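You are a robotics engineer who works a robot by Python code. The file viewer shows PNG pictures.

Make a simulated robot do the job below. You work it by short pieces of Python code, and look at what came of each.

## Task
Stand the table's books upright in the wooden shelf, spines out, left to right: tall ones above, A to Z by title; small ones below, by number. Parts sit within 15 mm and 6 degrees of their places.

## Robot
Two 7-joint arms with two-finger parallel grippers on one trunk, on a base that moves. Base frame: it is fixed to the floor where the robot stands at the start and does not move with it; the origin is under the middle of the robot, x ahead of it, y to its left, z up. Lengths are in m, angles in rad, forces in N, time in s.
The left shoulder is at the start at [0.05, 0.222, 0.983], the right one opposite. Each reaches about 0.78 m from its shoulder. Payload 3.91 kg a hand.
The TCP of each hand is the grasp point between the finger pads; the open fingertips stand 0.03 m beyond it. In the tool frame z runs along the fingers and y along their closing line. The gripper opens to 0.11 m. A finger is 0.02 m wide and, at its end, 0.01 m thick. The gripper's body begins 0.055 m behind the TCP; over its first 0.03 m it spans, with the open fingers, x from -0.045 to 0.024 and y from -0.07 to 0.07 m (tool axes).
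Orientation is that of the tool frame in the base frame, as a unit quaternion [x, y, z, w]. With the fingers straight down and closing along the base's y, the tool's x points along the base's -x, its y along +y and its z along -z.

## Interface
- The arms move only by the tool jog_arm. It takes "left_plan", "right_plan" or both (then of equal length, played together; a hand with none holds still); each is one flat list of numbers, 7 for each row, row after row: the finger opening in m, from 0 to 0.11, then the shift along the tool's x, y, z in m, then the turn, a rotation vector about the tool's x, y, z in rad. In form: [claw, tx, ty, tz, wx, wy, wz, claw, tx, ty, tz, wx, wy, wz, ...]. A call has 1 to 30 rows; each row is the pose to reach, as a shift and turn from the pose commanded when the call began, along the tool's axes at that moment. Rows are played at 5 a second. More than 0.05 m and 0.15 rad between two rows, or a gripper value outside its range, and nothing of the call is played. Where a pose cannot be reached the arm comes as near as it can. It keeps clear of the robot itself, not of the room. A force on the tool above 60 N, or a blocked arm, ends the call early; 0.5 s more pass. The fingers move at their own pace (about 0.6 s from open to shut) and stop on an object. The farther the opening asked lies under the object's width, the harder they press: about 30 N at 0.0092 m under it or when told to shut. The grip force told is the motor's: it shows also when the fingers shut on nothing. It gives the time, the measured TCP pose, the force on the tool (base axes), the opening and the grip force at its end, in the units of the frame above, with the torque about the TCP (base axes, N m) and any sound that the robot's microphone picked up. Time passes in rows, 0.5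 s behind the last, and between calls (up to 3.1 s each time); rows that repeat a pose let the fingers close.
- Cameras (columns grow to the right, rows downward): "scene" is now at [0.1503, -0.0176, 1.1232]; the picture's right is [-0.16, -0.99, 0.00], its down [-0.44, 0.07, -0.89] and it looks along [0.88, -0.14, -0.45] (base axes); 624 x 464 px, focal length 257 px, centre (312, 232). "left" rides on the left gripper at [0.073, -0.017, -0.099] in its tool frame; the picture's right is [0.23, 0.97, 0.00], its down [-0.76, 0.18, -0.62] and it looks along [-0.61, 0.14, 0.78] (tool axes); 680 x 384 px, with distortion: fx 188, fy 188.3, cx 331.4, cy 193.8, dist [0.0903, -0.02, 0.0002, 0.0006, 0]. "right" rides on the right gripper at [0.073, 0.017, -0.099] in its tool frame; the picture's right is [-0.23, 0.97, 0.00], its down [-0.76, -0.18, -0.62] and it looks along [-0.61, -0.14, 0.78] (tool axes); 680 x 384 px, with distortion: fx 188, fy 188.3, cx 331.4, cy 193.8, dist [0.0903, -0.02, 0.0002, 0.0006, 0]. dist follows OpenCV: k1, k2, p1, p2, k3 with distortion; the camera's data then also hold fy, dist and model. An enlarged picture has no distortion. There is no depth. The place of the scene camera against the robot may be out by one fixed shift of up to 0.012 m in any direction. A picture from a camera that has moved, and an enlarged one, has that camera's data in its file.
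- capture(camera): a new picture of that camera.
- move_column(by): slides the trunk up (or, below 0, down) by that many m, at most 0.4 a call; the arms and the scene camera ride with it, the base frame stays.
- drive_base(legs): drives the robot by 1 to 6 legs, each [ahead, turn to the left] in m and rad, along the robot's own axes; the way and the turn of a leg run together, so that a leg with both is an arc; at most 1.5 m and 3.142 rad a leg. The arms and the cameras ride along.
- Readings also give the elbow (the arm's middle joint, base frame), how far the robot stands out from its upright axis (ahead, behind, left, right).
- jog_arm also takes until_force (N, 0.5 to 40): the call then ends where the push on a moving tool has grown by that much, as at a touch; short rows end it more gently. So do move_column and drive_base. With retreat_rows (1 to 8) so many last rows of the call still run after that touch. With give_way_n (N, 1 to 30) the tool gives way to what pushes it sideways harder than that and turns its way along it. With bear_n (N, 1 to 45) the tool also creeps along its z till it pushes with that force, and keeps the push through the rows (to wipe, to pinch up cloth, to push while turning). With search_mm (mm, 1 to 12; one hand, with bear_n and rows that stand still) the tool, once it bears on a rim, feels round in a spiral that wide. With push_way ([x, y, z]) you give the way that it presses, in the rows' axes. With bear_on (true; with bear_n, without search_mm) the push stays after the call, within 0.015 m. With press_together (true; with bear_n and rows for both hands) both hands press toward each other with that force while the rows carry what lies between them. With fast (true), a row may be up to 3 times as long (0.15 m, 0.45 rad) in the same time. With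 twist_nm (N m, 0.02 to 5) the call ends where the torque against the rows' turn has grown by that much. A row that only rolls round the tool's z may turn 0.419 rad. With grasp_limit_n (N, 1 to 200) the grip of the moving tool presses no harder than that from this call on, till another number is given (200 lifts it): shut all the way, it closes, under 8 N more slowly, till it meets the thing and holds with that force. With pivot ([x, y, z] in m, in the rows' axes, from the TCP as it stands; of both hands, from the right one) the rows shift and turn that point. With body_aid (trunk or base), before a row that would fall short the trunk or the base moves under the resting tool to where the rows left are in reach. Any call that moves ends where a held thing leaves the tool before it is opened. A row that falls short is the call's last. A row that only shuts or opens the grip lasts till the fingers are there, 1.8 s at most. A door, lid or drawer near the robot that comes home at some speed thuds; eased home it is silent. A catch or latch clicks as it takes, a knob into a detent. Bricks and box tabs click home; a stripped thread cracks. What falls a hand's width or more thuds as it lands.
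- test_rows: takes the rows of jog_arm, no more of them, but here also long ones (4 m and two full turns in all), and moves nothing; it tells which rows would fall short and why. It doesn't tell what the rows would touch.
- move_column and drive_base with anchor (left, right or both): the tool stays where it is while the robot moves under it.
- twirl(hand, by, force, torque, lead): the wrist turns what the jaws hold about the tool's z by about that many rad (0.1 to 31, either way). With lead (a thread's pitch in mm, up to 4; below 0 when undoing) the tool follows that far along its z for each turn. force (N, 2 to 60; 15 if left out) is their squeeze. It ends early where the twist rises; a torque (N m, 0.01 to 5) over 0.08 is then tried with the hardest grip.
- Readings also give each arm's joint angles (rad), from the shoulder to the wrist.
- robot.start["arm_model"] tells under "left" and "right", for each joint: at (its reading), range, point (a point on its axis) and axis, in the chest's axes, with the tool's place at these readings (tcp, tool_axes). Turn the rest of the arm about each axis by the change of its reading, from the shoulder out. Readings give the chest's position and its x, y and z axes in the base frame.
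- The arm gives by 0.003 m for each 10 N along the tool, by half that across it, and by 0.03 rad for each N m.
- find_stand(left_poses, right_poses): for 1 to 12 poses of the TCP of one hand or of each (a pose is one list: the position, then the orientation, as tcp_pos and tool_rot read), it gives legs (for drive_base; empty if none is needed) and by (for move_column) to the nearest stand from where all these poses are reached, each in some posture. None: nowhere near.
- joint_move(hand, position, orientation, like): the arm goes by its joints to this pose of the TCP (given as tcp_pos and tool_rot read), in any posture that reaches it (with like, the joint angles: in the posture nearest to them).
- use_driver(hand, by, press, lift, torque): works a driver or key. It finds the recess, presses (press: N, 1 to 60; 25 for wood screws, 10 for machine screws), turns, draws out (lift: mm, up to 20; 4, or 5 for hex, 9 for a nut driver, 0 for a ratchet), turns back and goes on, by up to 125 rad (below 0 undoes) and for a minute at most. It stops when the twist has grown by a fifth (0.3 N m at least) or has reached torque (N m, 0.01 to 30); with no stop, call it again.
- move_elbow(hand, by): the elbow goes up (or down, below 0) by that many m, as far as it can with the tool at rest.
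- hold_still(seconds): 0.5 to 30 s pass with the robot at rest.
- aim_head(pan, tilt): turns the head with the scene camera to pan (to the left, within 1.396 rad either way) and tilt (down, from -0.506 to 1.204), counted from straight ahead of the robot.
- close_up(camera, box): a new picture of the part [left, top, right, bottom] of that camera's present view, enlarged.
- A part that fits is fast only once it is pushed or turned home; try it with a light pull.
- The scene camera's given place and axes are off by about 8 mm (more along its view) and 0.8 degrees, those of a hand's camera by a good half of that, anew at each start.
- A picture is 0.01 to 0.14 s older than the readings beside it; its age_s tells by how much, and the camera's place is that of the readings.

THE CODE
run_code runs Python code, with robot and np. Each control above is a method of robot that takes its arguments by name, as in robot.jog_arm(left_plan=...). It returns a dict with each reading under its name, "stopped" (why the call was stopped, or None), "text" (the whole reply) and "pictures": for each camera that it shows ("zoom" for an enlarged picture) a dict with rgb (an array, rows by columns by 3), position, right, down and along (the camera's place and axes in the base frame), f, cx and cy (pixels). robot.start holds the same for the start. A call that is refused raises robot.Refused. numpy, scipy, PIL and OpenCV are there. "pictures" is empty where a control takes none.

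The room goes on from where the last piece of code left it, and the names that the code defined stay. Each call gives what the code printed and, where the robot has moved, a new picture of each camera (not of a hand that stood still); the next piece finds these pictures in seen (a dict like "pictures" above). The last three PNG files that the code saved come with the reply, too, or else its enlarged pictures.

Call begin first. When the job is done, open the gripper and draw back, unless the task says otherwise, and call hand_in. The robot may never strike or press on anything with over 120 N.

Request:
begin()

```text
The code runs in /workdir/runs/start0.
time_s: 0.0
left_tcp_pos: [0.4775, 0.1273, 1.0955]
left_tool_rot: [0.0, 1.0, 0.0, 0.001]
left_force: [0.8, -1.0, -0.6]
left_ft_torque: [-0.02, -0.02, 0.04]
left_gripper_width: 0.1101
left_grasp_force: 0.0
left_joint angles: [2.213, 0.314, -1.621, 1.011, -1.107, 2.011, -2.356]
left_elbow: [0.2832, 0.2921, 1.1584]
right_tcp_pos: [0.3535, -0.1957, 1.1169]
right_tool_rot: [0.0, 1.0, 0.0, 0.0]
right_force: [-0.6, -0.8, 0.2]
right_ft_torque: [0.02, -0.03, -0.02]
right_gripper_width: 0.1101
right_grasp_force: 0.0
right_joint angles: [2.491, 0.7, -1.716, 1.56, -0.84, 2.011, -2.164]
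right_elbow: [0.1944, -0.4004, 1.1736]
trunk travel left (down, up): [-0.225, 0.257]
robot x, y, heading: [-0.0031, -0.0026, 0.002]
stands out: [0.524, 0.293, 0.359, 0.465]
chest position: [-0.0008, -0.0004, 0.9837]
chest axes: [[1.0, 0.0, 0.0], [0.0, 1.0, 0.0], [0.0, 0.0, 1.0]]
head pan, tilt: [-0.157, 0.466]
at 0 s; pictures: scene, right, left
```

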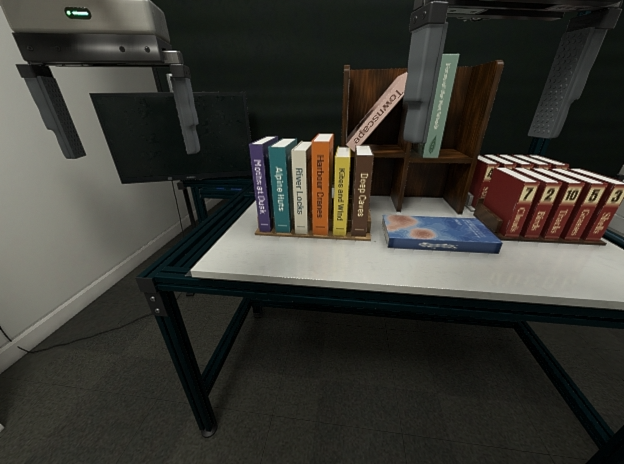

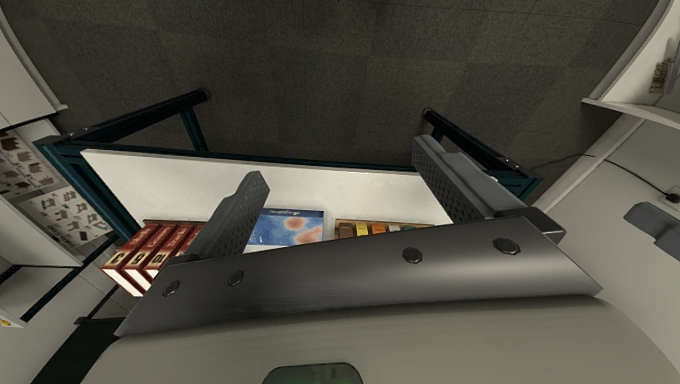

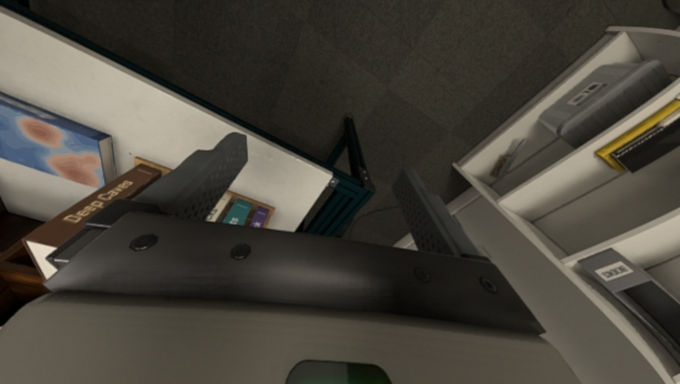

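```python
print(robot.start.keys())
print(robot.start['arm_model'])
for k,v in robot.start['pictures'].items():
    print(k,{a:(b if a!='rgb' else b.shape) for a,b in v.items()})
r=robot.close_up(camera='scene',box=[230,110,400,250])
print(r['text'])
r=robot.close_up(camera='scene',box=[330,40,520,230])
r=robot.close_up(camera='scene',box=[460,130,624,260])
```

```text
dict_keys(['stopped', 'text', 'time_s', 'left_tcp_pos', 'left_tool_rot', 'left_force', 'left_ft_torque', 'left_gripper_width', 'left_grasp_force', 'left_joint angles', 'left_elbow', 'right_tcp_pos', 'right_tool_rot', 'right_force', 'right_ft_torque', 'right_gripper_width', 'right_grasp_force', 'right_joint angles', 'right_elbow', 'trunk travel left (down, up)', 'robot x, y, heading', 'stands out', 'chest position', 'chest axes', 'head pan, tilt', 'pictures', 'arm_model'])
{'left': {'at': [2.21343, 0.31416, -1.62089, 1.00985, -1.10689, 2.00992, -2.3555], 'range': [[-1.15192, 2.96706], [-0.40143, 2.56563], [-2.56563, 2.56563], [0.03491, 2.51327], [-2.86234, 2.86234], [-2.00713, 2.00713], [-3.00197, 3.00197]], 'point': [[0.05, 0.1578, 0.0], [0.05, 0.2222, 0.0], [0.118, 0.2498, 0.0509], [0.2821, 0.2952, 0.1725], [0.351, 0.2516, 0.2199], [0.4763, 0.1263, 0.3033], [0.4763, 0.1263, 0.2483]], 'axis': [[0.0, -1.0, 0.0], [-0.5993, 0.0, 0.8005], [-0.7613, -0.3091, -0.5699], [0.5861, 0.0476, -0.8088], [-0.6397, 0.6399, -0.4259], [0.707, 0.7072, 0.0008], [-0.0011, 0.0, 1.0]], 'slides': [False, False, False, False, False, False, False], 'tcp': [0.4765, 0.1263, 0.1133], 'tool_axes': [[-1.0, -0.0008, -0.0011], [-0.0008, 1.0, 0.0], [0.0011, 0.0, -1.0]]}, 'right': {'at': [2.49024, 0.6997, -1.71531, 1.56032, -0.84003, 2.00992, -2.16403], 'range': [[-1.15192, 2.96706], [-0.40143, 2.56563], [-2.56563, 2.56563], [0.03491, 2.51327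], [-2.86234, 2.86234], [-2.00713, 2.00713], [-3.00197, 3.00197]], 'point': [[0.05, -0.1578, 0.0], [0.05, -0.2222, 0.0], [0.0914, -0.2797, 0.0543], [0.198, -0.3988, 0.1894], [0.2538, -0.3427, 0.2408], [0.3529, -0.1957, 0.3242], [0.3529, -0.1957, 0.2692]], 'axis': [[0.0, -1.0, 0.0], [0.7953, 0.0, -0.6063], [0.4638, -0.644, 0.6084], [-0.7307, 0.1102, 0.6737], [0.5058, 0.7502, 0.4259], [-0.8291, 0.559, -0.0001], [0.0005, 0.0006, -1.0]], 'slides': [False, False, False, False, False, False, False], 'tcp': [0.353, -0.1956, 0.1342], 'tool_axes': [[-1.0, 0.0, -0.0005], [0.0, 1.0, 0.0006], [0.0005, 0.0006, -1.0]]}}
scene {'position': array([ 0.1503, -0.0176,  1.1232]), 'right': array([-0.1569, -0.9876,  0.    ]), 'down': array([-0.4442,  0.0706, -0.8931]), 'along': array([ 0.8821, -0.1402, -0.4498]), 'f': 257.2, 'cx': 312.0, 'cy': 232.0, 'age_s': 0.035, 'rgb': (464, 624, 3)}
right {'position': array([ 0.2799, -0.179 ,  1.2161]), 'right': array([0.2267, 0.974 , 0.0025]), 'down': array([ 0.7611, -0.1787,  0.6236]), 'along': array([ 0.6078, -0.1394, -0.7817]), 'f': 188.0, 'cx': 331.4, 'cy': 193.8, 'fy': 188.3, 'dist': array([ 0.0903, -0.02  ,  0.0002,  0.0006,  0.    ]), 'model': 'radial', 'age_s': 0.033, 'rgb': (384, 680, 3)}
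left {'position': array([0.4024, 0.1096, 1.1939]), 'right': array([-0.2272,  0.9739, -0.0011]), 'down': array([0.7608, 0.1782, 0.624 ]), 'along': array([ 0.6079,  0.141 , -0.7814]), 'f': 188.0, 'cx': 331.4, 'cy': 193.8, 'fy': 188.3, 'dist': array([ 0.0903, -0.02  ,  0.0002,  0.0006,  0.    ]), 'model': 'radial', 'age_s': 0.023, 'rgb': (384, 680, 3)}
3.31 times; it has an f, cx and cy of its own
at 0 s; pictures: 002_zoom.png, 003_zoom.png, 004_zoom.png
```

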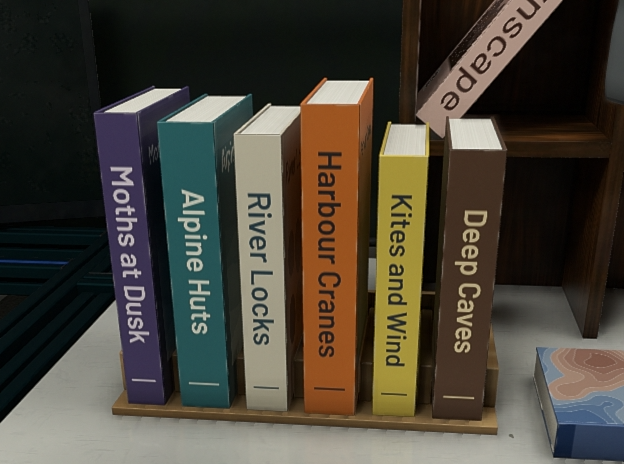

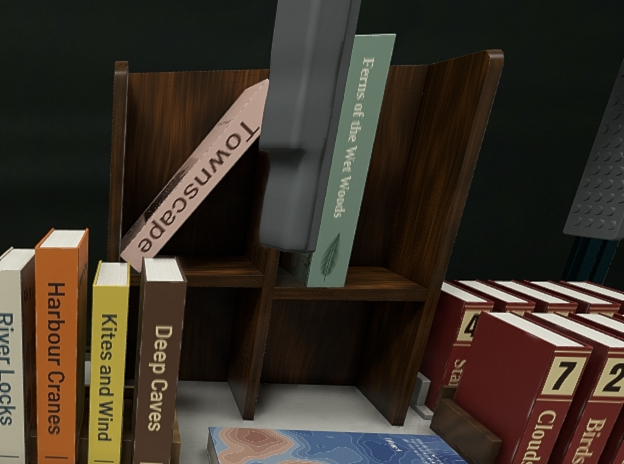

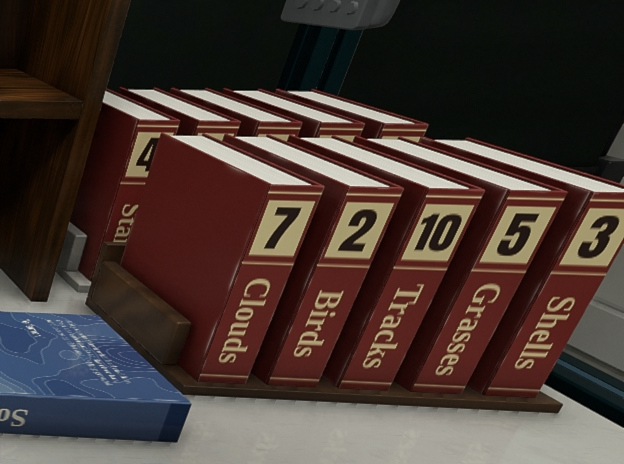

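```python
import cv2, pickle, os
from PIL import Image
from scipy.spatial.transform import Rotation as Rot, Slerp
np.set_printoptions(precision=4,suppress=True,linewidth=150)
S={'last':robot.start}
def upd(r):
    if 'left_tcp_pos' in r: S['last']=r
    return r
def pose(h):
    r=S['last']; return np.array(r[h+'_tcp_pos'],float), Rot.from_quat(r[h+'_tool_rot'])
def brief(r=None):
    r=r or S['last']
    print('t',r.get('time_s'),'stopped',r.get('stopped'))
    for h in('left','right'):
        print(' ',h,np.array(r[h+'_tcp_pos']),np.array(r[h+'_tool_rot']),'F',r[h+'_force'],'T',r[h+'_ft_torque'],'w',r[h+'_gripper_width'],'g',r[h+'_grasp_force'])
def ray(p,u,v):
    if 'dist' in p and p['dist'] is not None:
        K=np.array([[p['f'],0,p['cx']],[0,p.get('fy',p['f']),p['cy']],[0,0,1]])
        x,y=cv2.undistortPointsIter(np.array([[[u,v]]],float),K,np.array(p['dist'],float),None,None,(3,100,1e-9))[0,0]
    else:
        x=(u-p['cx'])/p['f']; y=(v-p['cy'])/p['f']
    d=np.array(p['along'])+x*np.array(p['right'])+y*np.array(p['down'])
    return np.array(p['position'],float), d/np.linalg.norm(d)
def hit(p,u,v,axis,val):
    o,d=ray(p,u,v); t=(val-o[axis])/d[axis]; return o+t*d
def proj(p,X):
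    X=np.atleast_2d(X)-p['position']
    c=np.stack([X@p['right'],X@p['down'],X@p['along']],1)
    x=c[:,0]/c[:,2]; y=c[:,1]/c[:,2]
    if 'dist' in p and p['dist'] is not None:
        k1,k2,p1,p2,k3=p['dist']; r2=x*x+y*y; s=1+k1*r2+k2*r2*r2+k3*r2**3
        x,y=x*s+2*p1*x*y+p2*(r2+2*x*x), y*s+p1*(r2+2*y*y)+2*p2*x*y
    return np.stack([p['cx']+p['f']*x,p['cy']+p.get('fy',p['f'])*y],1)
def tri(obs):
    A=np.zeros((3,3));b=np.zeros(3);R=[]
    for p,u,v in obs:
        o,d=ray(p,u,v);M=np.eye(3)-np.outer(d,d);A+=M;b+=M@o;R.append((o,M))
    X=np.linalg.solve(A,b)
    return X,[round(float(np.linalg.norm(M@(X-o))),4) for o,M in R]
P={}
P['s0']=robot.start['pictures']['scene'];P['r0']=robot.start['pictures']['right'];P['l0']=robot.start['pictures']['left']
def save(name,img,scale=1):
    im=Image.fromarray(np.asarray(img,dtype=np.uint8))
    if scale!=1: im=im.resize((int(im.width*scale),int(im.height*scale)),Image.LANCZOS)
    im.save(name+'.png')
print(tri([(P['s0'],189,276),(P['r0'],536,178),(P['l0'],332,174)]))
r=upd(robot.aim_head(pan=-0.6,tilt=0.4)); print(r['text'])
```

```text
(array([0.6033, 0.1655, 0.8486]), [0.0314, 0.0266, 0.0132])
time_s: 1.3
left_tcp_pos: [0.4775, 0.1273, 1.0955]
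left_tool_rot: [-0.001, 1.0, 0.0, 0.001]
left_force: [-0.6, -0.1, 0.7]
left_ft_torque: [0.01, 0.02, -0.01]
left_gripper_width: 0.1101
left_grasp_force: 0.1
left_joint angles: [2.213, 0.314, -1.621, 1.011, -1.107, 2.011, -2.356]
left_elbow: [0.2832, 0.2921, 1.1584]
right_tcp_pos: [0.3535, -0.1957, 1.1169]
right_tool_rot: [0.0, 1.0, 0.0, 0.0]
right_force: [0.8, 0.5, 0.3]
right_ft_torque: [-0.03, 0.01, 0.03]
right_gripper_width: 0.1101
right_grasp_force: 0.0
right_joint angles: [2.491, 0.7, -1.716, 1.56, -0.84, 2.011, -2.164]
right_elbow: [0.1944, -0.4004, 1.1736]
trunk travel left (down, up): [-0.225, 0.257]
robot x, y, heading: [-0.0031, -0.0026, 0.002]
stands out: [0.524, 0.293, 0.359, 0.465]
chest position: [-0.0008, -0.0004, 0.9837]
chest axes: [[1.0, 0.0, 0.0], [0.0, 1.0, 0.0], [0.0, 0.0, 1.0]]
head pan, tilt: [-0.599, 0.4]
at 1 s; pictures: scene
```

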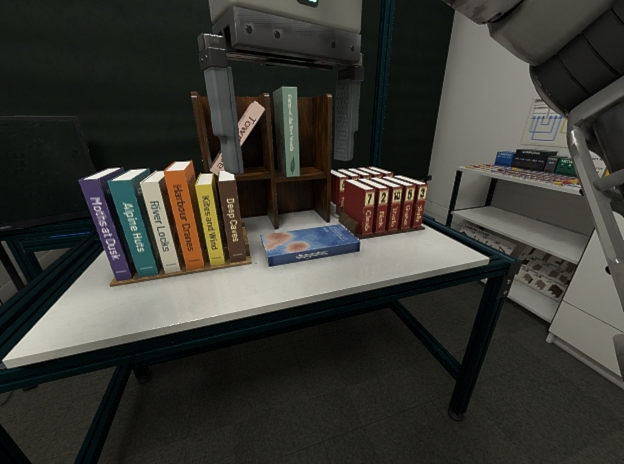

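```python
def rows_to(p0,R0,way,w0,step=0.04,rstep=0.12,hold=0):
    # way: list of (pos,Rot,width) in the base frame; rows relative to (p0,R0)
    rows=[];pp,Rp,wp=p0,R0,w0
    for (p,R,w) in way:
        p=pp if p is None else np.array(p,float); R=Rp if R is None else R; w=wp if w is None else w
        dr=(Rp.inv()*R).as_rotvec()
        n=max(1,int(np.ceil(max(np.linalg.norm(p-pp)/step,np.linalg.norm(dr)/rstep)-1e-9)))
        for i in range(1,n+1):
            s=i/n; q=pp+(p-pp)*s; Q=Rp*Rot.from_rotvec(dr*s)
            rows.append([w,*R0.inv().apply(q-p0),*(R0.inv()*Q).as_rotvec()])
        pp,Rp,wp=p,R,w
    rows+= [rows[-1]]*hold
    return rows
W={'left':0.11,'right':0.11}
def flat(rows): return [float(x) for r in rows for x in r]
def go(h,p=None,R=None,w=None,way=None,step=0.04,rstep=0.12,hold=0,quiet=False,**kw):
    p0,R0=pose(h)
    way=way or [(p,R,w)]
    rows=rows_to(p0,R0,way,W[h],step,rstep,hold)
    assert len(rows)<=30,len(rows)
    r=upd(robot.jog_arm(**{h+'_plan':flat(rows)},**kw))
    W[h]=rows[-1][0]
    if not quiet or r['stopped']:
        print(h,'t',r['time_s'],'stop',r['stopped'],np.array(r[h+'_tcp_pos']),np.array(r[h+'_tool_rot']),'F',r[h+'_force'],'T',r[h+'_ft_torque'],'w',r[h+'_gripper_width'],'g',r[h+'_grasp_force'])
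    extra=[l for l in r['text'].split('\n') if not any(l.startswith(k) for k in('time_s','left_','right_','trunk travel','robot x','stands out','chest','head pan'))]
    if extra: print('   NOTE',extra)
    return r
def test(h,way):
    p0,R0=pose(h)
    rows=rows_to(p0,R0,way,W[h],0.3,0.7)
    return robot.test_rows(**{h+'_plan':flat(rows)})['text']
DOWN=Rot.from_quat([0,1,0,0])
print(test('right',[([0.30,-0.40,1.10],DOWN,None)]))
print(test('left',[([0.30,0.35,1.10],DOWN,None)]))
```

```text
right hand would fall short: row 1 (row 1: joint 1, 6 at its end (1 is at the shoulder); short by 0.071 m and 0.0 rad; another posture of the arm reaches the last pose; with body_aid the robot looks for a place from which the rows are in reach)
left hand would fall short: row 1 (row 1: joint 1, 6 at its end (1 is at the shoulder); short by 0.025 m and 0.0 rad; another posture of the arm reaches the last pose; with body_aid the robot looks for a place from which the rows are in reach)
at 1 s; pictures: scene
```

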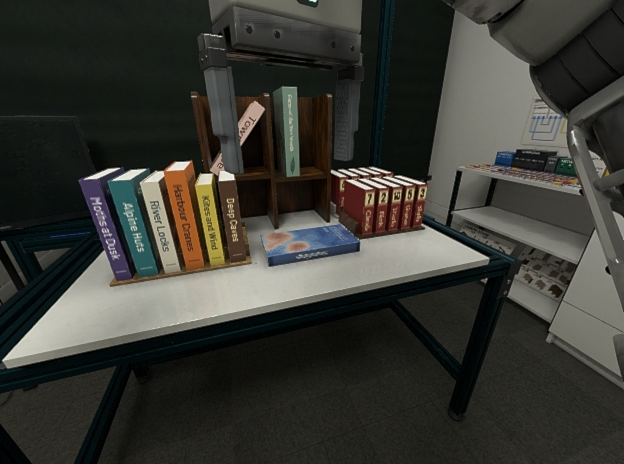

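```python
AM=robot.start['arm_model']
def fk(h,q,allp=False):
    m=AM[h];R=np.eye(3);t=np.zeros(3);pts=[];axs=[]
    for i in range(7):
        a=np.array(m['axis'][i],float);a/=np.linalg.norm(a);c=np.array(m['point'][i],float)
        pts.append(R@c+t);axs.append(R@a)
        Ri=Rot.from_rotvec(a*(q[i]-m['at'][i])).as_matrix()
        t=R@(c-Ri@c)+t;R=R@Ri
    T=np.array(m['tool_axes'],float).T
    p=R@np.array(m['tcp'])+t;Rt=R@T
    return (p,Rt,np.array(pts),np.array(axs)) if allp else (p,Rt)
def ik(h,p,Rm,q0,it=60,margin=0.02):
    rg=np.array(AM[h]['range']);q=np.array(q0,float)
    for k in range(it):
        pp,RR,pts,axs=fk(h,q,True)
        e=np.r_[p-pp,0.3*Rot.from_matrix(Rm@RR.T).as_rotvec()]
        if np.linalg.norm(e)<3e-4:break
        J=np.vstack([np.cross(axs,pp-pts).T,0.3*axs.T])
        free=np.ones(7,bool)
        for _ in range(3):
            Jf=J*free
            dq=Jf.T@np.linalg.solve(Jf@Jf.T+1e-4*np.eye(6),e)
            bad=((q<=rg[:,0]+margin+1e-9)&(dq<0))|((q>=rg[:,1]-margin-1e-9)&(dq>0))
            if not bad.any():break
            free&=~bad
        dq*=min(1,0.4/max(1e-9,np.abs(dq).max()))
        q=np.clip(q+dq,rg[:,0]+margin,rg[:,1]-margin)
    return q,np.linalg.norm(e)
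for h in('left','right'):
    print(fk(h,np.zeros(7),True))
P['s1']=seen['scene']
r=upd(robot.move_column(by=0.2)); brief()
r=upd(robot.aim_head(pan=-0.3,tilt=0.6))
```

```text
(array([ 0.0501,  0.2223, -0.7756]), array([[-1.    ,  0.0001,  0.0001],
       [ 0.0001,  1.    ,  0.0002],
       [-0.0001,  0.0002, -1.    ]]), array([[ 0.05  ,  0.1578,  0.    ],
       [ 0.05  ,  0.2222,  0.    ],
       [ 0.05  ,  0.2222, -0.0893],
       [ 0.07  ,  0.2222, -0.2976],
       [ 0.0499,  0.2223, -0.3897],
       [ 0.0499,  0.2223, -0.5856],
       [ 0.05  ,  0.2223, -0.6406]]), array([[ 0.    , -1.    ,  0.    ],
       [ 1.    ,  0.    ,  0.    ],
       [ 0.    , -0.0001,  1.    ],
       [-0.    , -1.    , -0.0001],
       [-0.    , -0.0001,  1.    ],
       [-0.    , -1.    , -0.0001],
       [-0.0001, -0.0002,  1.    ]]))
(array([ 0.0499, -0.2223, -0.7757]), array([[-1.    , -0.0001, -0.    ],
       [-0.0001,  1.    , -0.0001],
       [ 0.    , -0.0001, -1.    ]]), array([[ 0.05  , -0.1578,  0.    ],
       [ 0.05  , -0.2222,  0.    ],
       [ 0.05  , -0.2222, -0.0893],
       [ 0.0699, -0.2222, -0.2976],
       [ 0.0498, -0.2223, -0.3898],
       [ 0.0499, -0.2223, -0.5857],
       [ 0.0499, -0.2223, -0.6407]]), array([[ 0.    , -1.    ,  0.    ],
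       [-1.    ,  0.    ,  0.    ],
       [ 0.    , -0.    , -1.    ],
       [ 0.    , -1.    ,  0.    ],
       [-0.0001, -0.    , -1.    ],
       [ 0.0001, -1.    ,  0.0001],
       [-0.    , -0.0001, -1.    ]]))
t 4.3 stopped None
  left [0.4767 0.1257 1.295 ] [0. 1. 0. 0.] F [0.0, -0.3, 0.7] T [0.03, -0.02, -0.02] w 0.1101 g 0.0
  right [ 0.3536 -0.1965  1.3162] [0. 1. 0. 0.] F [-0.4, -0.6, -0.1] T [0.01, 0.02, -0.02] w 0.1101 g 0.1
at 6 s; pictures: scene, right, left
```

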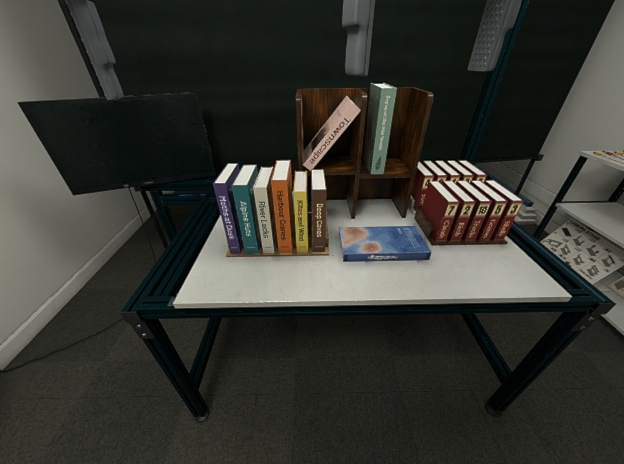

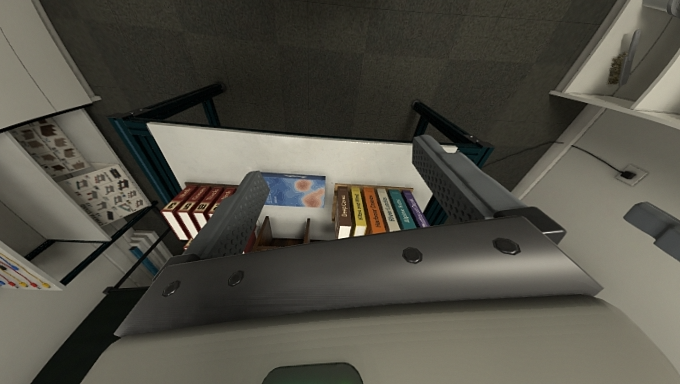

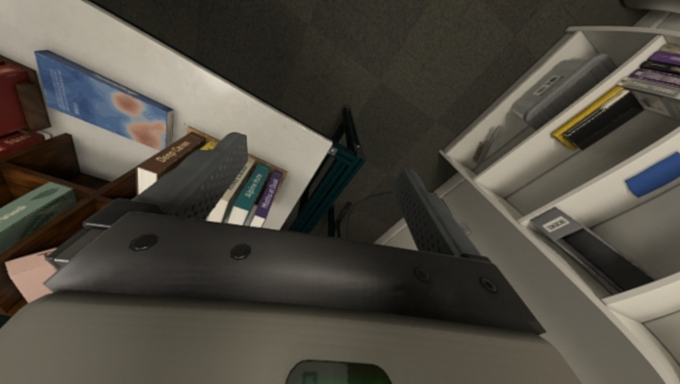

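```python
P['s2']=seen['scene'];P['r2']=seen['right'];P['l2']=seen['left']
def zoom(cam,box,name=None):
    r=robot.close_up(camera=cam,box=[int(b) for b in box]); p=r['pictures']['zoom']
    if name:P[name]=p
    return p
zoom('scene',[275,75,455,230],'z2shelf');zoom('scene',[330,205,440,280],'z2flat');zoom('scene',[400,150,530,255],'z2small')
print(P['s2']['position'])
```

```text
[ 0.1421 -0.0318  1.3063]
at 6 s; pictures: 013_zoom.png, 014_zoom.png, 015_zoom.png
```

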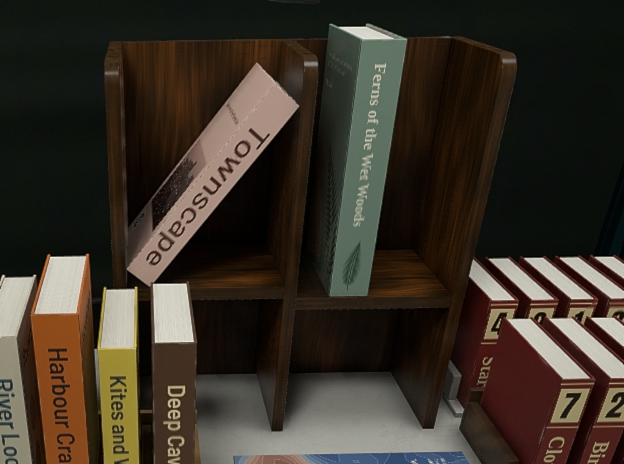

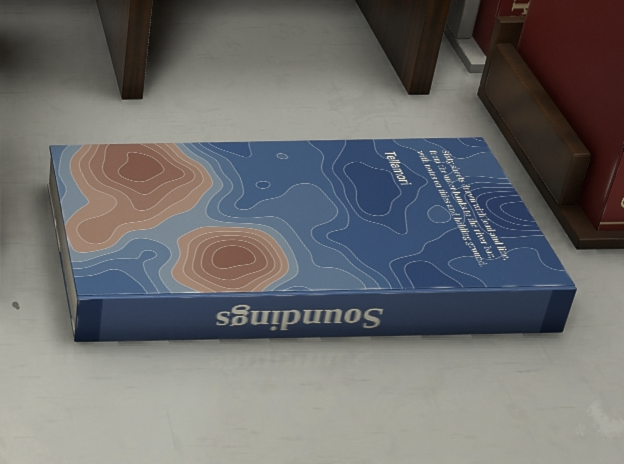

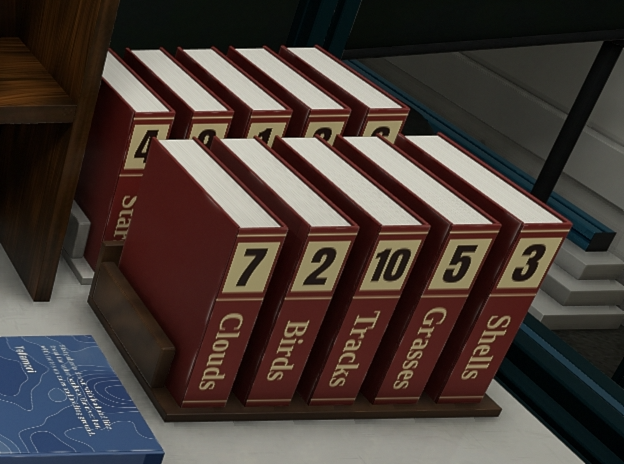

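```python
print('tbl FL',tri([(P['s0'],190,272),(P['s2'],174,303),(P['l2'],333,143),(P['r2'],457,148)]))
print('tbl FR',tri([(P['s1'],490,259),(P['s2'],571,296),(P['r2'],147,123),(P['r0'],81,149)]))
print('flat FL top',tri([(P['s0'],388,237),(P['z2flat'],78,293),(P['s1'],267,254),(P['r2'],325,180)]))
print('shelf mid foot',tri([(P['s0'],399,211),(P['z2shelf'],278,431),(P['s1'],277,229)]))
print('shelf right foot',tri([(P['s0'],460,213),(P['z2shelf'],428,428),(P['s1'],328,222)]))
print('shelf right top',tri([(P['s0'],500,61),(P['z2shelf'],508,56),(P['s1'],330,94)]))
print('shelf left top',tri([(P['s0'],347,66),(P['z2shelf'],112,62),(P['s1'],194,93)]))
print('ferns bottom',tri([(P['s0'],431,157),(P['z2shelf'],350,296),(P['s1'],293,176)]))
print('ferns top',tri([(P['s0'],451,54),(P['z2shelf'],385,40),(P['s1'],291,87)]))
```

```text
tbl FL (array([0.6655, 0.1765, 0.785 ]), [0.0036, 0.0029, 0.003, 0.0045])
tbl FR (array([ 0.3565, -0.7567,  0.8169]), [0.0045, 0.0114, 0.0027, 0.0112])
flat FL top (array([ 0.667 , -0.2911,  0.8316]), [0.0042, 0.0037, 0.0013, 0.0036])
shelf mid foot (array([ 0.8931, -0.4318,  0.7946]), [0.0048, 0.0002, 0.0048])
shelf right foot (array([ 0.8348, -0.6119,  0.8002]), [0.004, 0.0006, 0.0043])
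shelf right top (array([ 0.8474, -0.6154,  1.2161]), [0.002, 0.0019, 0.0032])
shelf left top (array([ 0.9641, -0.2448,  1.21  ]), [0.003, 0.0006, 0.0033])
ferns bottom (array([ 0.8739, -0.4939,  0.9743]), [0.0029, 0.0005, 0.0032])
ferns top (array([ 0.8734, -0.492 ,  1.2307]), [0.0029, 0.0017, 0.0036])
at 6 s; pictures: none, as the robot has not moved
```

```python
def base():
    r=S['last'];c=np.array(r['chest position']);a=np.array(r['chest axes'])[0]
    return c,np.arctan2(a[1],a[0])
def notes(r):
    extra=[l for l in r['text'].split('\n') if not any(l.startswith(k) for k in('time_s','left_','right_','trunk travel','robot x','stands out','chest','head pan'))]
    if extra or r['stopped']: print('   NOTE',r['stopped'],extra)
r=upd(robot.drive_base(legs=[[0,-1.145],[0.177,0],[0,0.825]]));notes(r)
print(base(),r['robot x, y, heading'],r['stands out'])
r=upd(robot.aim_head(pan=0,tilt=0.6))
```

```text
(array([ 0.0692, -0.1643,  1.1807]), np.float64(-0.353726237402966)) [0.0715, -0.1634, -0.354] [0.524, 0.293, 0.357, 0.465]
at 13 s; pictures: scene, right, left
```

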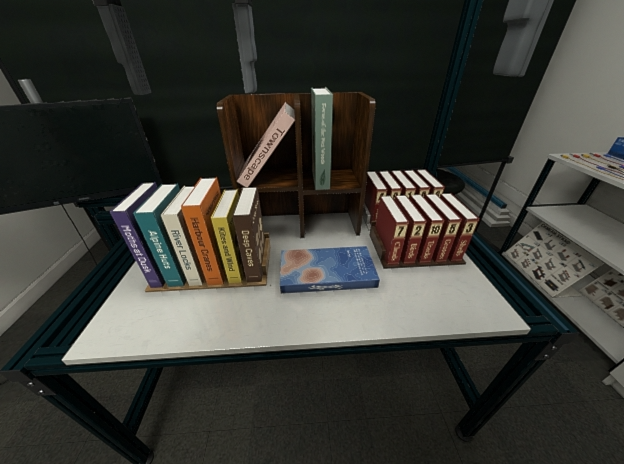

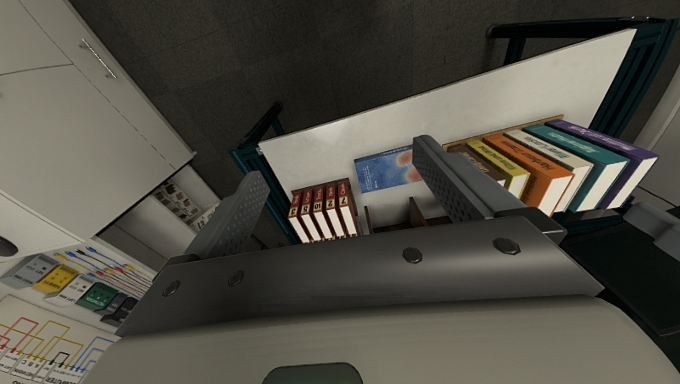

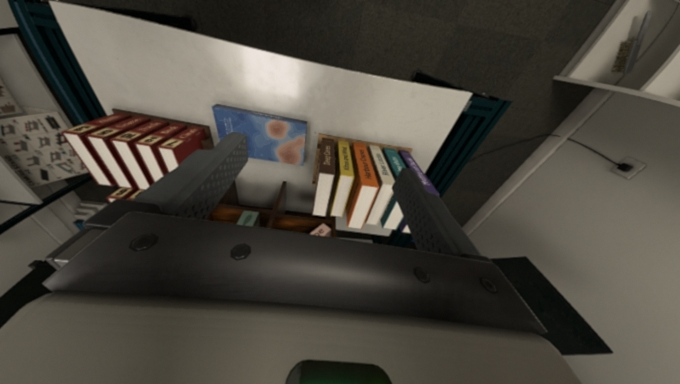

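```python
P['s3']=seen['scene'];P['r3']=seen['right'];P['l3']=seen['left']
def toolR(pitch,yaw=0,roll=0):
    # fingers ahead (+x), camera on top; pitch>0 points down; yaw to the left; roll about tool z
    R0=Rot.from_matrix(np.array([[0,0,1],[0,-1,0],[1,0,0]],float).T)
    return Rot.from_euler('z',yaw)*Rot.from_euler('y',pitch)*R0*Rot.from_euler('z',roll)
print(toolR(0).as_matrix())
rng=np.random.default_rng(0)
def sols(h,p,Rm,n=60):
    rg=np.array(AM[h]['range']);out=[]
    for i in range(n):
        q,e=ik(h,p,Rm,rng.uniform(rg[:,0],rg[:,1]))
        if e<1e-3:
            m=np.min(np.r_[q-rg[:,0],rg[:,1]-q]);out.append((m,q,fk(h,q,True)[2][3]))
    out.sort(key=lambda a:-a[0]);return out
for p in([0.62,-0.2,-0.2],[0.5,-0.35,-0.2],[0.62,0.0,-0.2]):
  for pit in(0,0.4):
    print(p,pit)
    for m,q,e in sols('right',np.array(p),toolR(pit).as_matrix())[:24:3]: print('  ',round(m,2),q.round(2),e.round(2))
```

```text
[[ 0.  0.  1.]
 [ 0. -1.  0.]
 [ 1.  0.  0.]]
[0.62, -0.2, -0.2] 0
   0.88 [ 0.47  0.48 -0.63  1.63 -0.67 -0.61 -1.87] [ 0.19 -0.35 -0.23]
   0.81 [ 1.22  0.74 -1.75  1.63 -0.56 -1.03 -1.11] [ 0.27 -0.41 -0.08]
   0.35 [ 0.4   0.38 -0.48  1.63  2.51  0.54  1.09] [ 0.17 -0.32 -0.25]
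   0.26 [ 1.59  0.59 -2.31  1.63 -0.4  -1.19 -0.77] [ 0.31 -0.38 -0.01]
   0.12 [ 1.59  0.59 -2.31  1.63  2.74  1.19  2.37] [ 0.31 -0.38 -0.01]
   0.06 [ 0.31 -0.3   0.23  1.63 -2.8   0.38 -0.67] [ 0.16 -0.14 -0.27]
   0.04 [ 0.29 -0.13  0.05  1.63  0.05 -0.35  2.96] [ 0.15 -0.18 -0.28]
   0.04 [ 0.29 -0.01 -0.06  1.63 -0.18 -0.36 -2.97] [ 0.15 -0.22 -0.28]
[0.62, -0.2, -0.2] 0.4
   0.81 [ 1.01  0.75 -1.22  1.71  0.09 -0.95 -1.88] [ 0.25 -0.41 -0.12]
   0.81 [ 1.38  0.78 -1.73  1.71  0.12 -0.92 -1.53] [ 0.27 -0.42 -0.05]
   0.81 [ 1.03  0.76 -1.26  1.71  0.09 -0.95 -1.85] [ 0.25 -0.41 -0.11]
   0.18 [ 1.83  0.59 -2.38  1.71  0.14 -0.86 -1.01] [ 0.3  -0.38  0.05]
   0.1 [ 0.44 -0.26  0.16  1.71 -0.1  -0.94  2.91] [ 0.19 -0.15 -0.25]
   0.05 [ 0.46 -0.35  0.26  1.71 -0.11 -0.93  2.78] [ 0.19 -0.12 -0.24]
   0.03 [ 0.47 -0.37  0.27  1.71 -0.11 -0.93  2.76] [ 0.19 -0.12 -0.24]
   0.02 [ 0.47 -0.38  0.29  1.71 -0.11 -0.93  2.74] [ 0.19 -0.12 -0.24]
[0.5, -0.35, -0.2] 0
   0.52 [-0.04  1.12 -0.41  1.99 -0.88 -0.59 -1.24] [ 0.06 -0.49 -0.14]
   0.52 [ 0.06  1.2  -0.56  1.99  2.24  0.66  1.99] [ 0.07 -0.5  -0.12]
   0.52 [ 0.71  1.34 -1.34  1.99  2.23  0.85  2.21] [ 0.11 -0.51 -0.06]
   0.48 [-0.04  0.08  0.4   1.99  0.85 -0.54  2.47] [ 0.06 -0.25 -0.3 ]
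   0.37 [ 0.01 -0.03  0.48  1.99  0.89 -0.63  2.32] [ 0.07 -0.22 -0.3 ]
   0.29 [-0.16  0.52  0.11  1.99  0.11 -0.28 -2.72] [ 0.03 -0.37 -0.26]
   0.19 [-0.18  0.74 -0.03  1.99  2.67  0.32  1.18] [ 0.03 -0.42 -0.22]
   0.16 [ 0.15 -0.24  0.67  1.99 -2.23  0.84 -1.06] [ 0.11 -0.16 -0.29]
[0.5, -0.35, -0.2] 0.4
   0.42 [ 0.98  1.42 -1.39  2.09 -0.03 -0.67 -1.57] [ 0.11 -0.51 -0.03]
   0.42 [ 1.59  1.4  -2.06  2.09 -0.1  -0.68 -1.41] [ 0.12 -0.51 -0.01]
   0.26 [ 0.25 -0.14  0.58  2.09  0.39 -1.25  2.54] [ 0.14 -0.19 -0.28]
   0.19 [-0.03  0.68  0.09  2.09  0.42 -0.87 -2.81] [ 0.06 -0.41 -0.23]
   0.16 [-0.99  1.89  0.41  2.09 -0.23 -0.71 -1.1 ] [ 0.14 -0.5   0.04]
   0.11 [-1.05  1.85  0.49  2.09 -0.21 -0.7  -1.16] [ 0.14 -0.51  0.03]
   0.03 [ 0.43 -0.35  0.79  2.09 -2.83  1.35 -0.88] [ 0.18 -0.13 -0.25]
   0.03 [-0.03  0.99 -0.11  2.09 -2.84  0.75  0.75] [ 0.07 -0.47 -0.16]
[0.62, 0.0, -0.2] 0
   0.58 [ 1.03  0.18 -1.48  1.34 -0.58 -1.18 -1.43] [ 0.3  -0.26 -0.15]
   0.57 [ 0.94  0.17 -1.35  1.34 -0.65 -1.13 -1.51] [ 0.29 -0.25 -0.17]
   0.46 [ 0.69  0.06 -0.98  1.34 -0.88 -0.93 -1.74] [ 0.25 -0.22 -0.22]
   0.31 [ 0.53 -0.09 -0.69  1.34  2.1   0.75  1.22] [ 0.21 -0.18 -0.25]
   0.22 [ 0.46 -0.18 -0.55  1.34 -1.12 -0.64 -2.  ] [ 0.19 -0.16 -0.25]
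   0.05 [ 0.37 -0.36 -0.33  1.34 -1.24 -0.46 -2.15] [ 0.17 -0.11 -0.25]
   0.03 [ 0.37 -0.37 -0.31  1.34 -1.25 -0.44 -2.16] [ 0.17 -0.11 -0.25]
   0.02 [ 0.37 -0.38 -0.3   1.34 -1.26 -0.43 -2.17] [ 0.17 -0.11 -0.25]
[0.62, 0.0, -0.2] 0.4
   0.61 [ 1.23  0.2  -1.52  1.42  0.07 -1.22 -1.64] [ 0.33 -0.26 -0.1 ]
   0.4 [ 1.68  0.07 -2.17  1.42  0.43 -1.1  -1.13] [ 0.35 -0.23  0.02]
   0.14 [ 0.67 -0.08 -0.7   1.42  2.72  1.1   0.81] [ 0.25 -0.19 -0.22]
   0.11 [ 0.7  -0.05 -0.74  1.42  2.75  1.12  0.85] [ 0.25 -0.19 -0.22]
   0.07 [ 0.74 -0.01 -0.81  1.42  2.79  1.14  0.91] [ 0.26 -0.21 -0.21]
   0.02 [ 0.5  -0.38 -0.32  1.42 -0.63 -0.92 -2.7 ] [ 0.2  -0.11 -0.23]
   0.02 [ 0.5  -0.38 -0.32  1.42 -0.63 -0.92 -2.7 ] [ 0.2  -0.11 -0.23]
at 13 s; pictures: none, as the robot has not moved
```

```python
TH=-0.32
def RZ(): return Rot.from_euler('z',TH)
def B(p): return RZ().apply(np.array(p,float))      # table frame -> base
def T(p): return RZ().inv().apply(np.array(p,float))
def TR(pitch,yaw=0,roll=0): return toolR(pitch,TH+yaw,roll)
def chestT(p,R):
    r=S['last'];C=np.array(r['chest axes'],float);c=np.array(r['chest position'])
    return C@(np.array(p)-c),C@R.as_matrix()
QN=np.array([1.1,0.75,-1.35,1.7,0.1,-0.95,-1.8])
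def jm(h,pt,R,like=None):
    p=B(pt);q,e=ik(h,*chestT(p,R),QN if like is None else like);print('ik',q.round(2),round(e,4))
    r=upd(robot.joint_move(hand=h,position=list(map(float,p)),orientation=list(map(float,R.as_quat())),like=list(map(float,q))));notes(r)
    print(h,T(r[h+'_tcp_pos']),r[h+'_joint angles']);return r
print(T(base()[0]))
jm('right',[0.66,-0.42,1.17],TR(0.2))
jm('left',[0.66,0.17,1.17],TR(0.2))
```

```text
[ 0.1175 -0.1338  1.1807]
ik [ 1.33  1.17 -1.19  2.12  0.38 -0.97 -1.94] 0.0001
right [ 0.6597 -0.4194  1.169 ] [1.312, 1.173, -1.176, 2.122, 0.375, -0.967, -1.944]
ik [ 1.3   1.34 -1.17  2.16  0.41 -0.91 -1.93] 0.0
left [0.6594 0.1711 1.1701] [1.435, 1.346, -1.278, 2.157, 0.443, -0.911, -1.93]
at 22 s; pictures: scene, right, left
```

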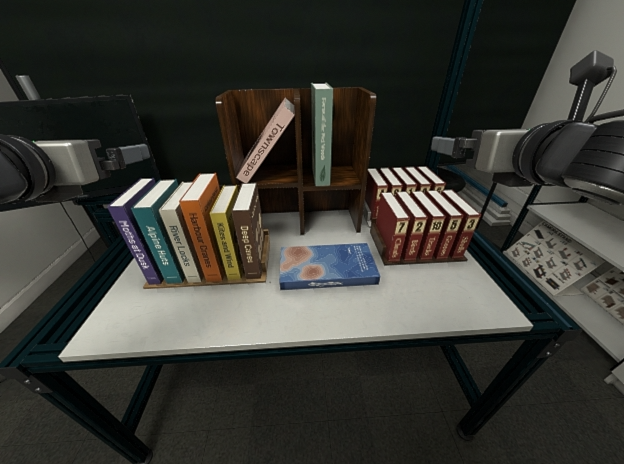

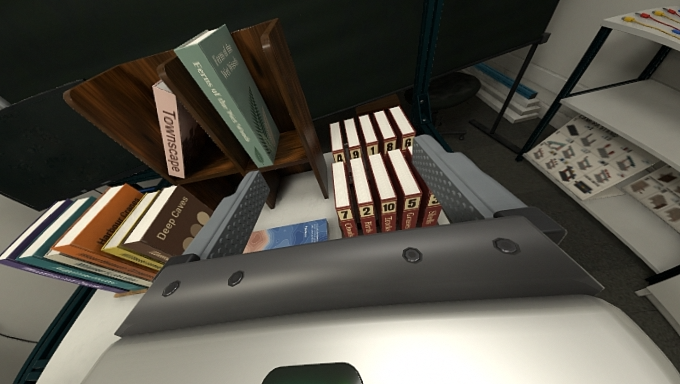

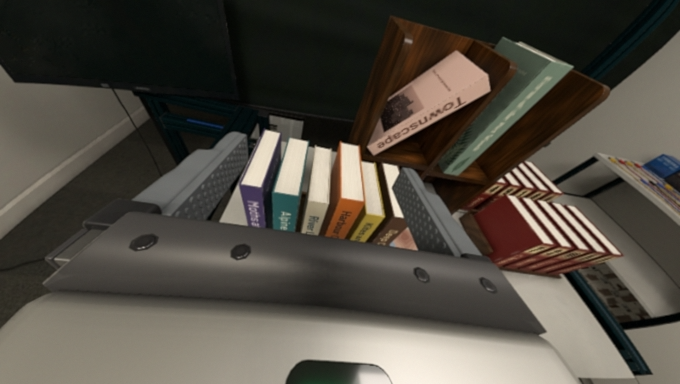

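```python
def go2(wl,wr,step=0.04,rstep=0.12,hold=0):
    rl=rows_to(*pose('left'),wl,W['left'],step,rstep);rr=rows_to(*pose('right'),wr,W['right'],step,rstep)
    n=max(len(rl),len(rr))+hold;rl+=[rl[-1]]*(n-len(rl));rr+=[rr[-1]]*(n-len(rr))
    r=upd(robot.jog_arm(left_plan=flat(rl),right_plan=flat(rr)));W['left']=rl[-1][0];W['right']=rr[-1][0]
    if r['stopped'] or 'short' in r['text']:notes(r)
    return r
CAL={'left':[],'right':[],'scene':[]}
def grab(h):
    full=robot.capture(camera=h)['pictures'][h]
    zs=[zoom(h,b) for b in([90,20,410,200],[270,20,590,200],[180,90,480,260])]
    CAL[h].append((full,zs))
posesR=[([0.66,-0.42,1.17],0.2,0,0),([0.70,-0.30,1.15],0.0,0.1,0.3),([0.72,-0.22,1.10],-0.1,0.1,-0.3),([0.74,-0.45,1.12],0.1,0.35,0.0),([0.72,-0.55,1.15],0.3,0.3,0.5),([0.74,-0.40,1.22],0.45,-0.1,-0.5),([0.64,-0.36,1.06],-0.1,-0.1,0.0),([0.70,-0.30,1.25],0.1,0.3,-0.2)]
posesL=[([0.66,0.17,1.17],0.2,0,0),([0.70,0.25,1.17],0.0,-0.3,-0.3),([0.68,0.20,1.22],0.3,0.1,0.4),([0.72,0.05,1.15],0.0,-0.3,0.0),([0.72,-0.05,1.13],0.0,-0.1,-0.5),([0.74,0.10,1.25],0.45,-0.2,0.5),([0.62,0.10,1.10],-0.1,0.1,0.0),([0.70,0.20,1.28],0.1,-0.4,0.2)]
for a,b in zip(posesL,posesR):
    r=go2([(B(a[0]),TR(*a[1:]),None)],[(B(b[0]),TR(*b[1:]),None)],hold=2)
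    print(T(r['left_tcp_pos']),T(r['right_tcp_pos']),r['chest position'])
    grab('left');grab('right')
print(r['time_s'])
```

```text
[0.6619 0.1691 1.169 ] [ 0.6606 -0.4192  1.1693] [0.0695, -0.1641, 1.1673]
[0.6991 0.2502 1.1705] [ 0.6988 -0.3025  1.1506] [0.0695, -0.1641, 1.1673]
[0.6791 0.1988 1.2199] [ 0.7206 -0.219   1.1012] [0.0705, -0.1641, 1.1725]
[0.7187 0.0511 1.1472] [ 0.7417 -0.4541  1.119 ] [0.0702, -0.1637, 1.1645]
[ 0.7198 -0.0507  1.133 ] [ 0.7188 -0.5458  1.1519] [0.0701, -0.1641, 1.1627]
[0.7399 0.0999 1.2504] [ 0.737  -0.4006  1.2188] [0.07, -0.164, 1.1624]
   NOTE None ['right hand out of reach, approached as far as the arm can: row 4 (row 4: joint 5 at its end (1 is at the shoulder); short by 0.017 m and 0.07 rad)', "left joints allow a turn about the tool's z of: [1.571, -6.283]", "right joints allow a turn about the tool's z of: [1.92, -4.538]"]
[0.6727 0.1012 1.164 ] [ 0.6893 -0.3807  1.1441] [0.0701, -0.1638, 1.1623]
   NOTE None ['left hand out of reach, approached as far as the arm can: row 4 (row 4: joint 7 at its end (1 is at the shoulder); short by 0.019 m and 0.035 rad)', "left joints allow a turn about the tool's z of: [0.0, -5.934]", "right joints allow a turn about the tool's z of: [3.316, -4.712]"]
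[0.6988 0.1884 1.2666] [ 0.7004 -0.2961  1.2509] [0.0703, -0.1638, 1.1652]
36.0
at 36 s; pictures: scene, right, left, 091_zoom.png, 092_zoom.png, 093_zoom.png
```

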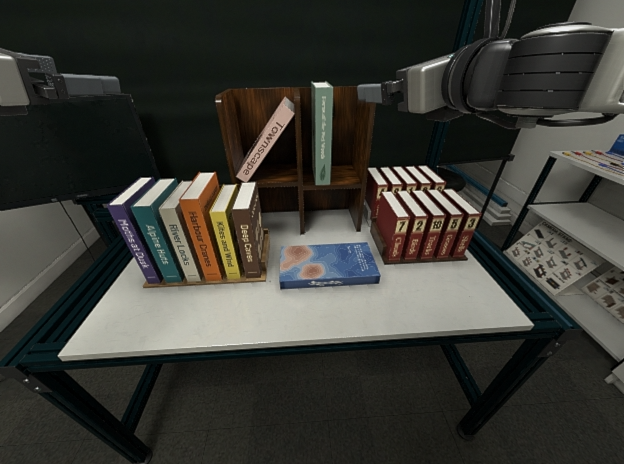

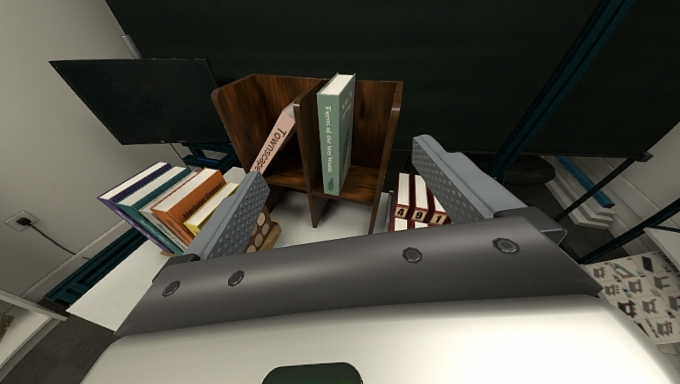

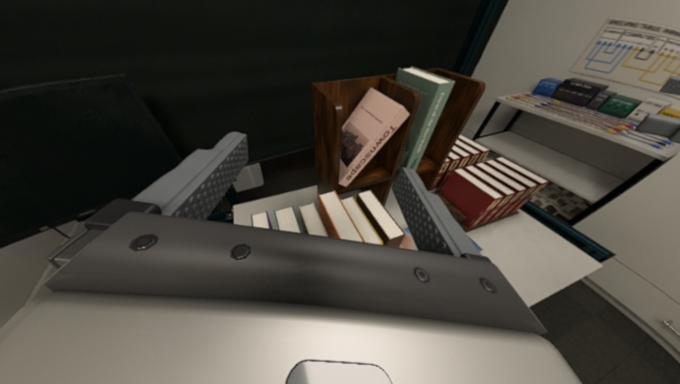

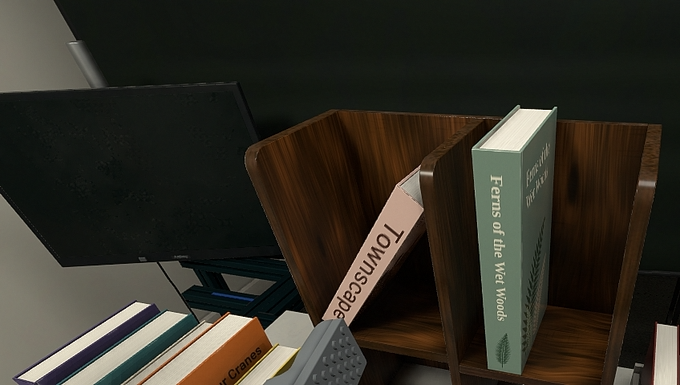

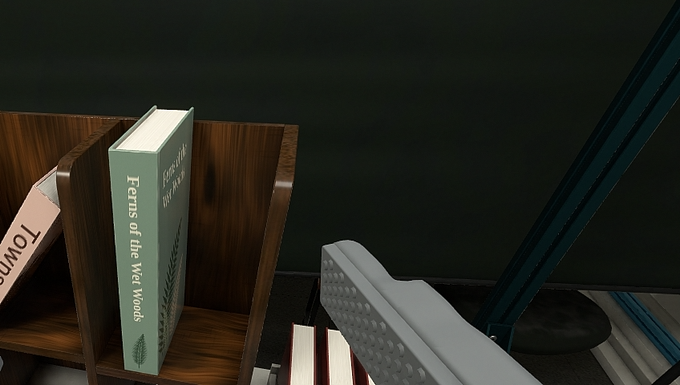

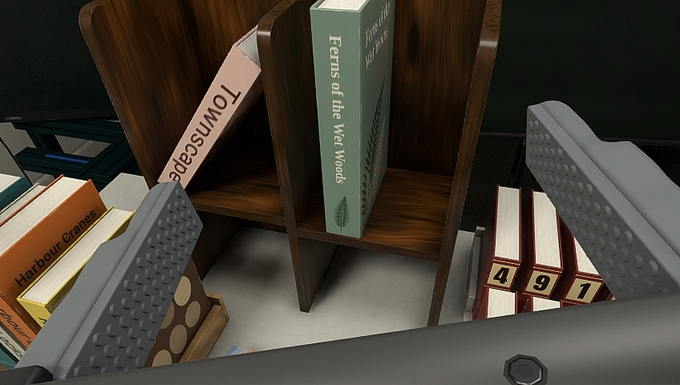

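```python
print({k:v for k,v in CAL['right'][0][1][0].items() if k!='rgb'});print({k:v for k,v in CAL['right'][0][0].items() if k!='rgb'})
def grabscene():
    full=robot.capture(camera='scene')['pictures']['scene']
    zs=[]
    for X in([0.78,0.2,0.92],[1.0,-0.13,1.05],[0.85,-0.42,0.9],[0.78,-0.15,0.83]):
        u,v=proj(full,B(X))[0]
        u=np.clip(u,100,524);v=np.clip(v,75,389)
        zs.append(zoom('scene',[u-100,v-74,u+100,v+74]))
    CAL['scene'].append((full,zs))
for pan,tilt in((0,0.6),(0.35,0.4),(-0.35,0.8),(-0.2,0.3)):
    upd(robot.aim_head(pan=pan,tilt=tilt));grabscene()
upd(robot.aim_head(pan=0,tilt=0.6))
sift=cv2.SIFT_create(nfeatures=2500,contrastThreshold=0.02)
def normpts(p,uv):
    if p.get('dist') is not None:
        K=np.array([[p['f'],0,p['cx']],[0,p.get('fy',p['f']),p['cy']],[0,0,1]])
        return cv2.undistortPointsIter(uv.reshape(-1,1,2).astype(float),K,np.array(p['dist'],float),None,None,(3,100,1e-9)).reshape(-1,2)
    return np.c_[(uv[:,0]-p['cx'])/p['f'],(uv[:,1]-p['cy'])/p.get('fy',p['f'])]
def camR(p):
    M=np.array([p['right'],p['down'],p['along']],float).T
    U,_,Vt=np.linalg.svd(M);return U@Vt
VIEWS=[]
for cam in CAL:
    for full,zs in CAL[cam]:
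        xs=[];ds=[]
        for z in zs:
            g=cv2.cvtColor(z['rgb'],cv2.COLOR_RGB2GRAY)
            g=(255*(g/255.)**0.7).astype(np.uint8)
            k,d=sift.detectAndCompute(g,None)
            if d is None: continue
            uv=np.array([a.pt for a in k])+0.25
            x=normpts(z,uv)
            # drop repeats from overlapping zooms
            if xs:
                from scipy.spatial import cKDTree
                dd,_=cKDTree(np.vstack(xs)).query(x);keep=dd>0.002;x=x[keep];d=d[keep]
            xs.append(x);ds.append(np.sqrt(d/d.sum(1,keepdims=True)))
        VIEWS.append(dict(cam=cam,o=np.mean([z['position'] for z in zs],0),R=camR(zs[0]),x=np.vstack(xs),d=np.vstack(ds).astype(np.float32)))
print([len(v['x']) for v in VIEWS])
```

```text
{'position': array([ 0.4125, -0.5982,  1.2617]), 'right': array([-0.3501, -0.9098, -0.2229]), 'down': array([-0.6697,  0.4094, -0.6195]), 'along': array([ 0.655 , -0.0676, -0.7527]), 'f': 426.3, 'cx': 504.4, 'cy': 370.2, 'age_s': 0.023}
{'position': array([ 0.4125, -0.5982,  1.2617]), 'right': array([-0.3501, -0.9098, -0.2229]), 'down': array([-0.6697,  0.4094, -0.6195]), 'along': array([ 0.655 , -0.0676, -0.7527]), 'f': 188.0, 'cx': 331.4, 'cy': 193.8, 'fy': 188.3, 'dist': array([ 0.0903, -0.02  ,  0.0002,  0.0006,  0.    ]), 'model': 'radial', 'age_s': 0.023}
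[2538, 1836, 1916, 2266, 2126, 1999, 2177, 2153, 1731, 1089, 1236, 1627, 1441, 1529, 1506, 1180, 3334, 3426, 3180, 3262]
at 42 s; pictures: scene, 116_zoom.png, 117_zoom.png, 118_zoom.png
```

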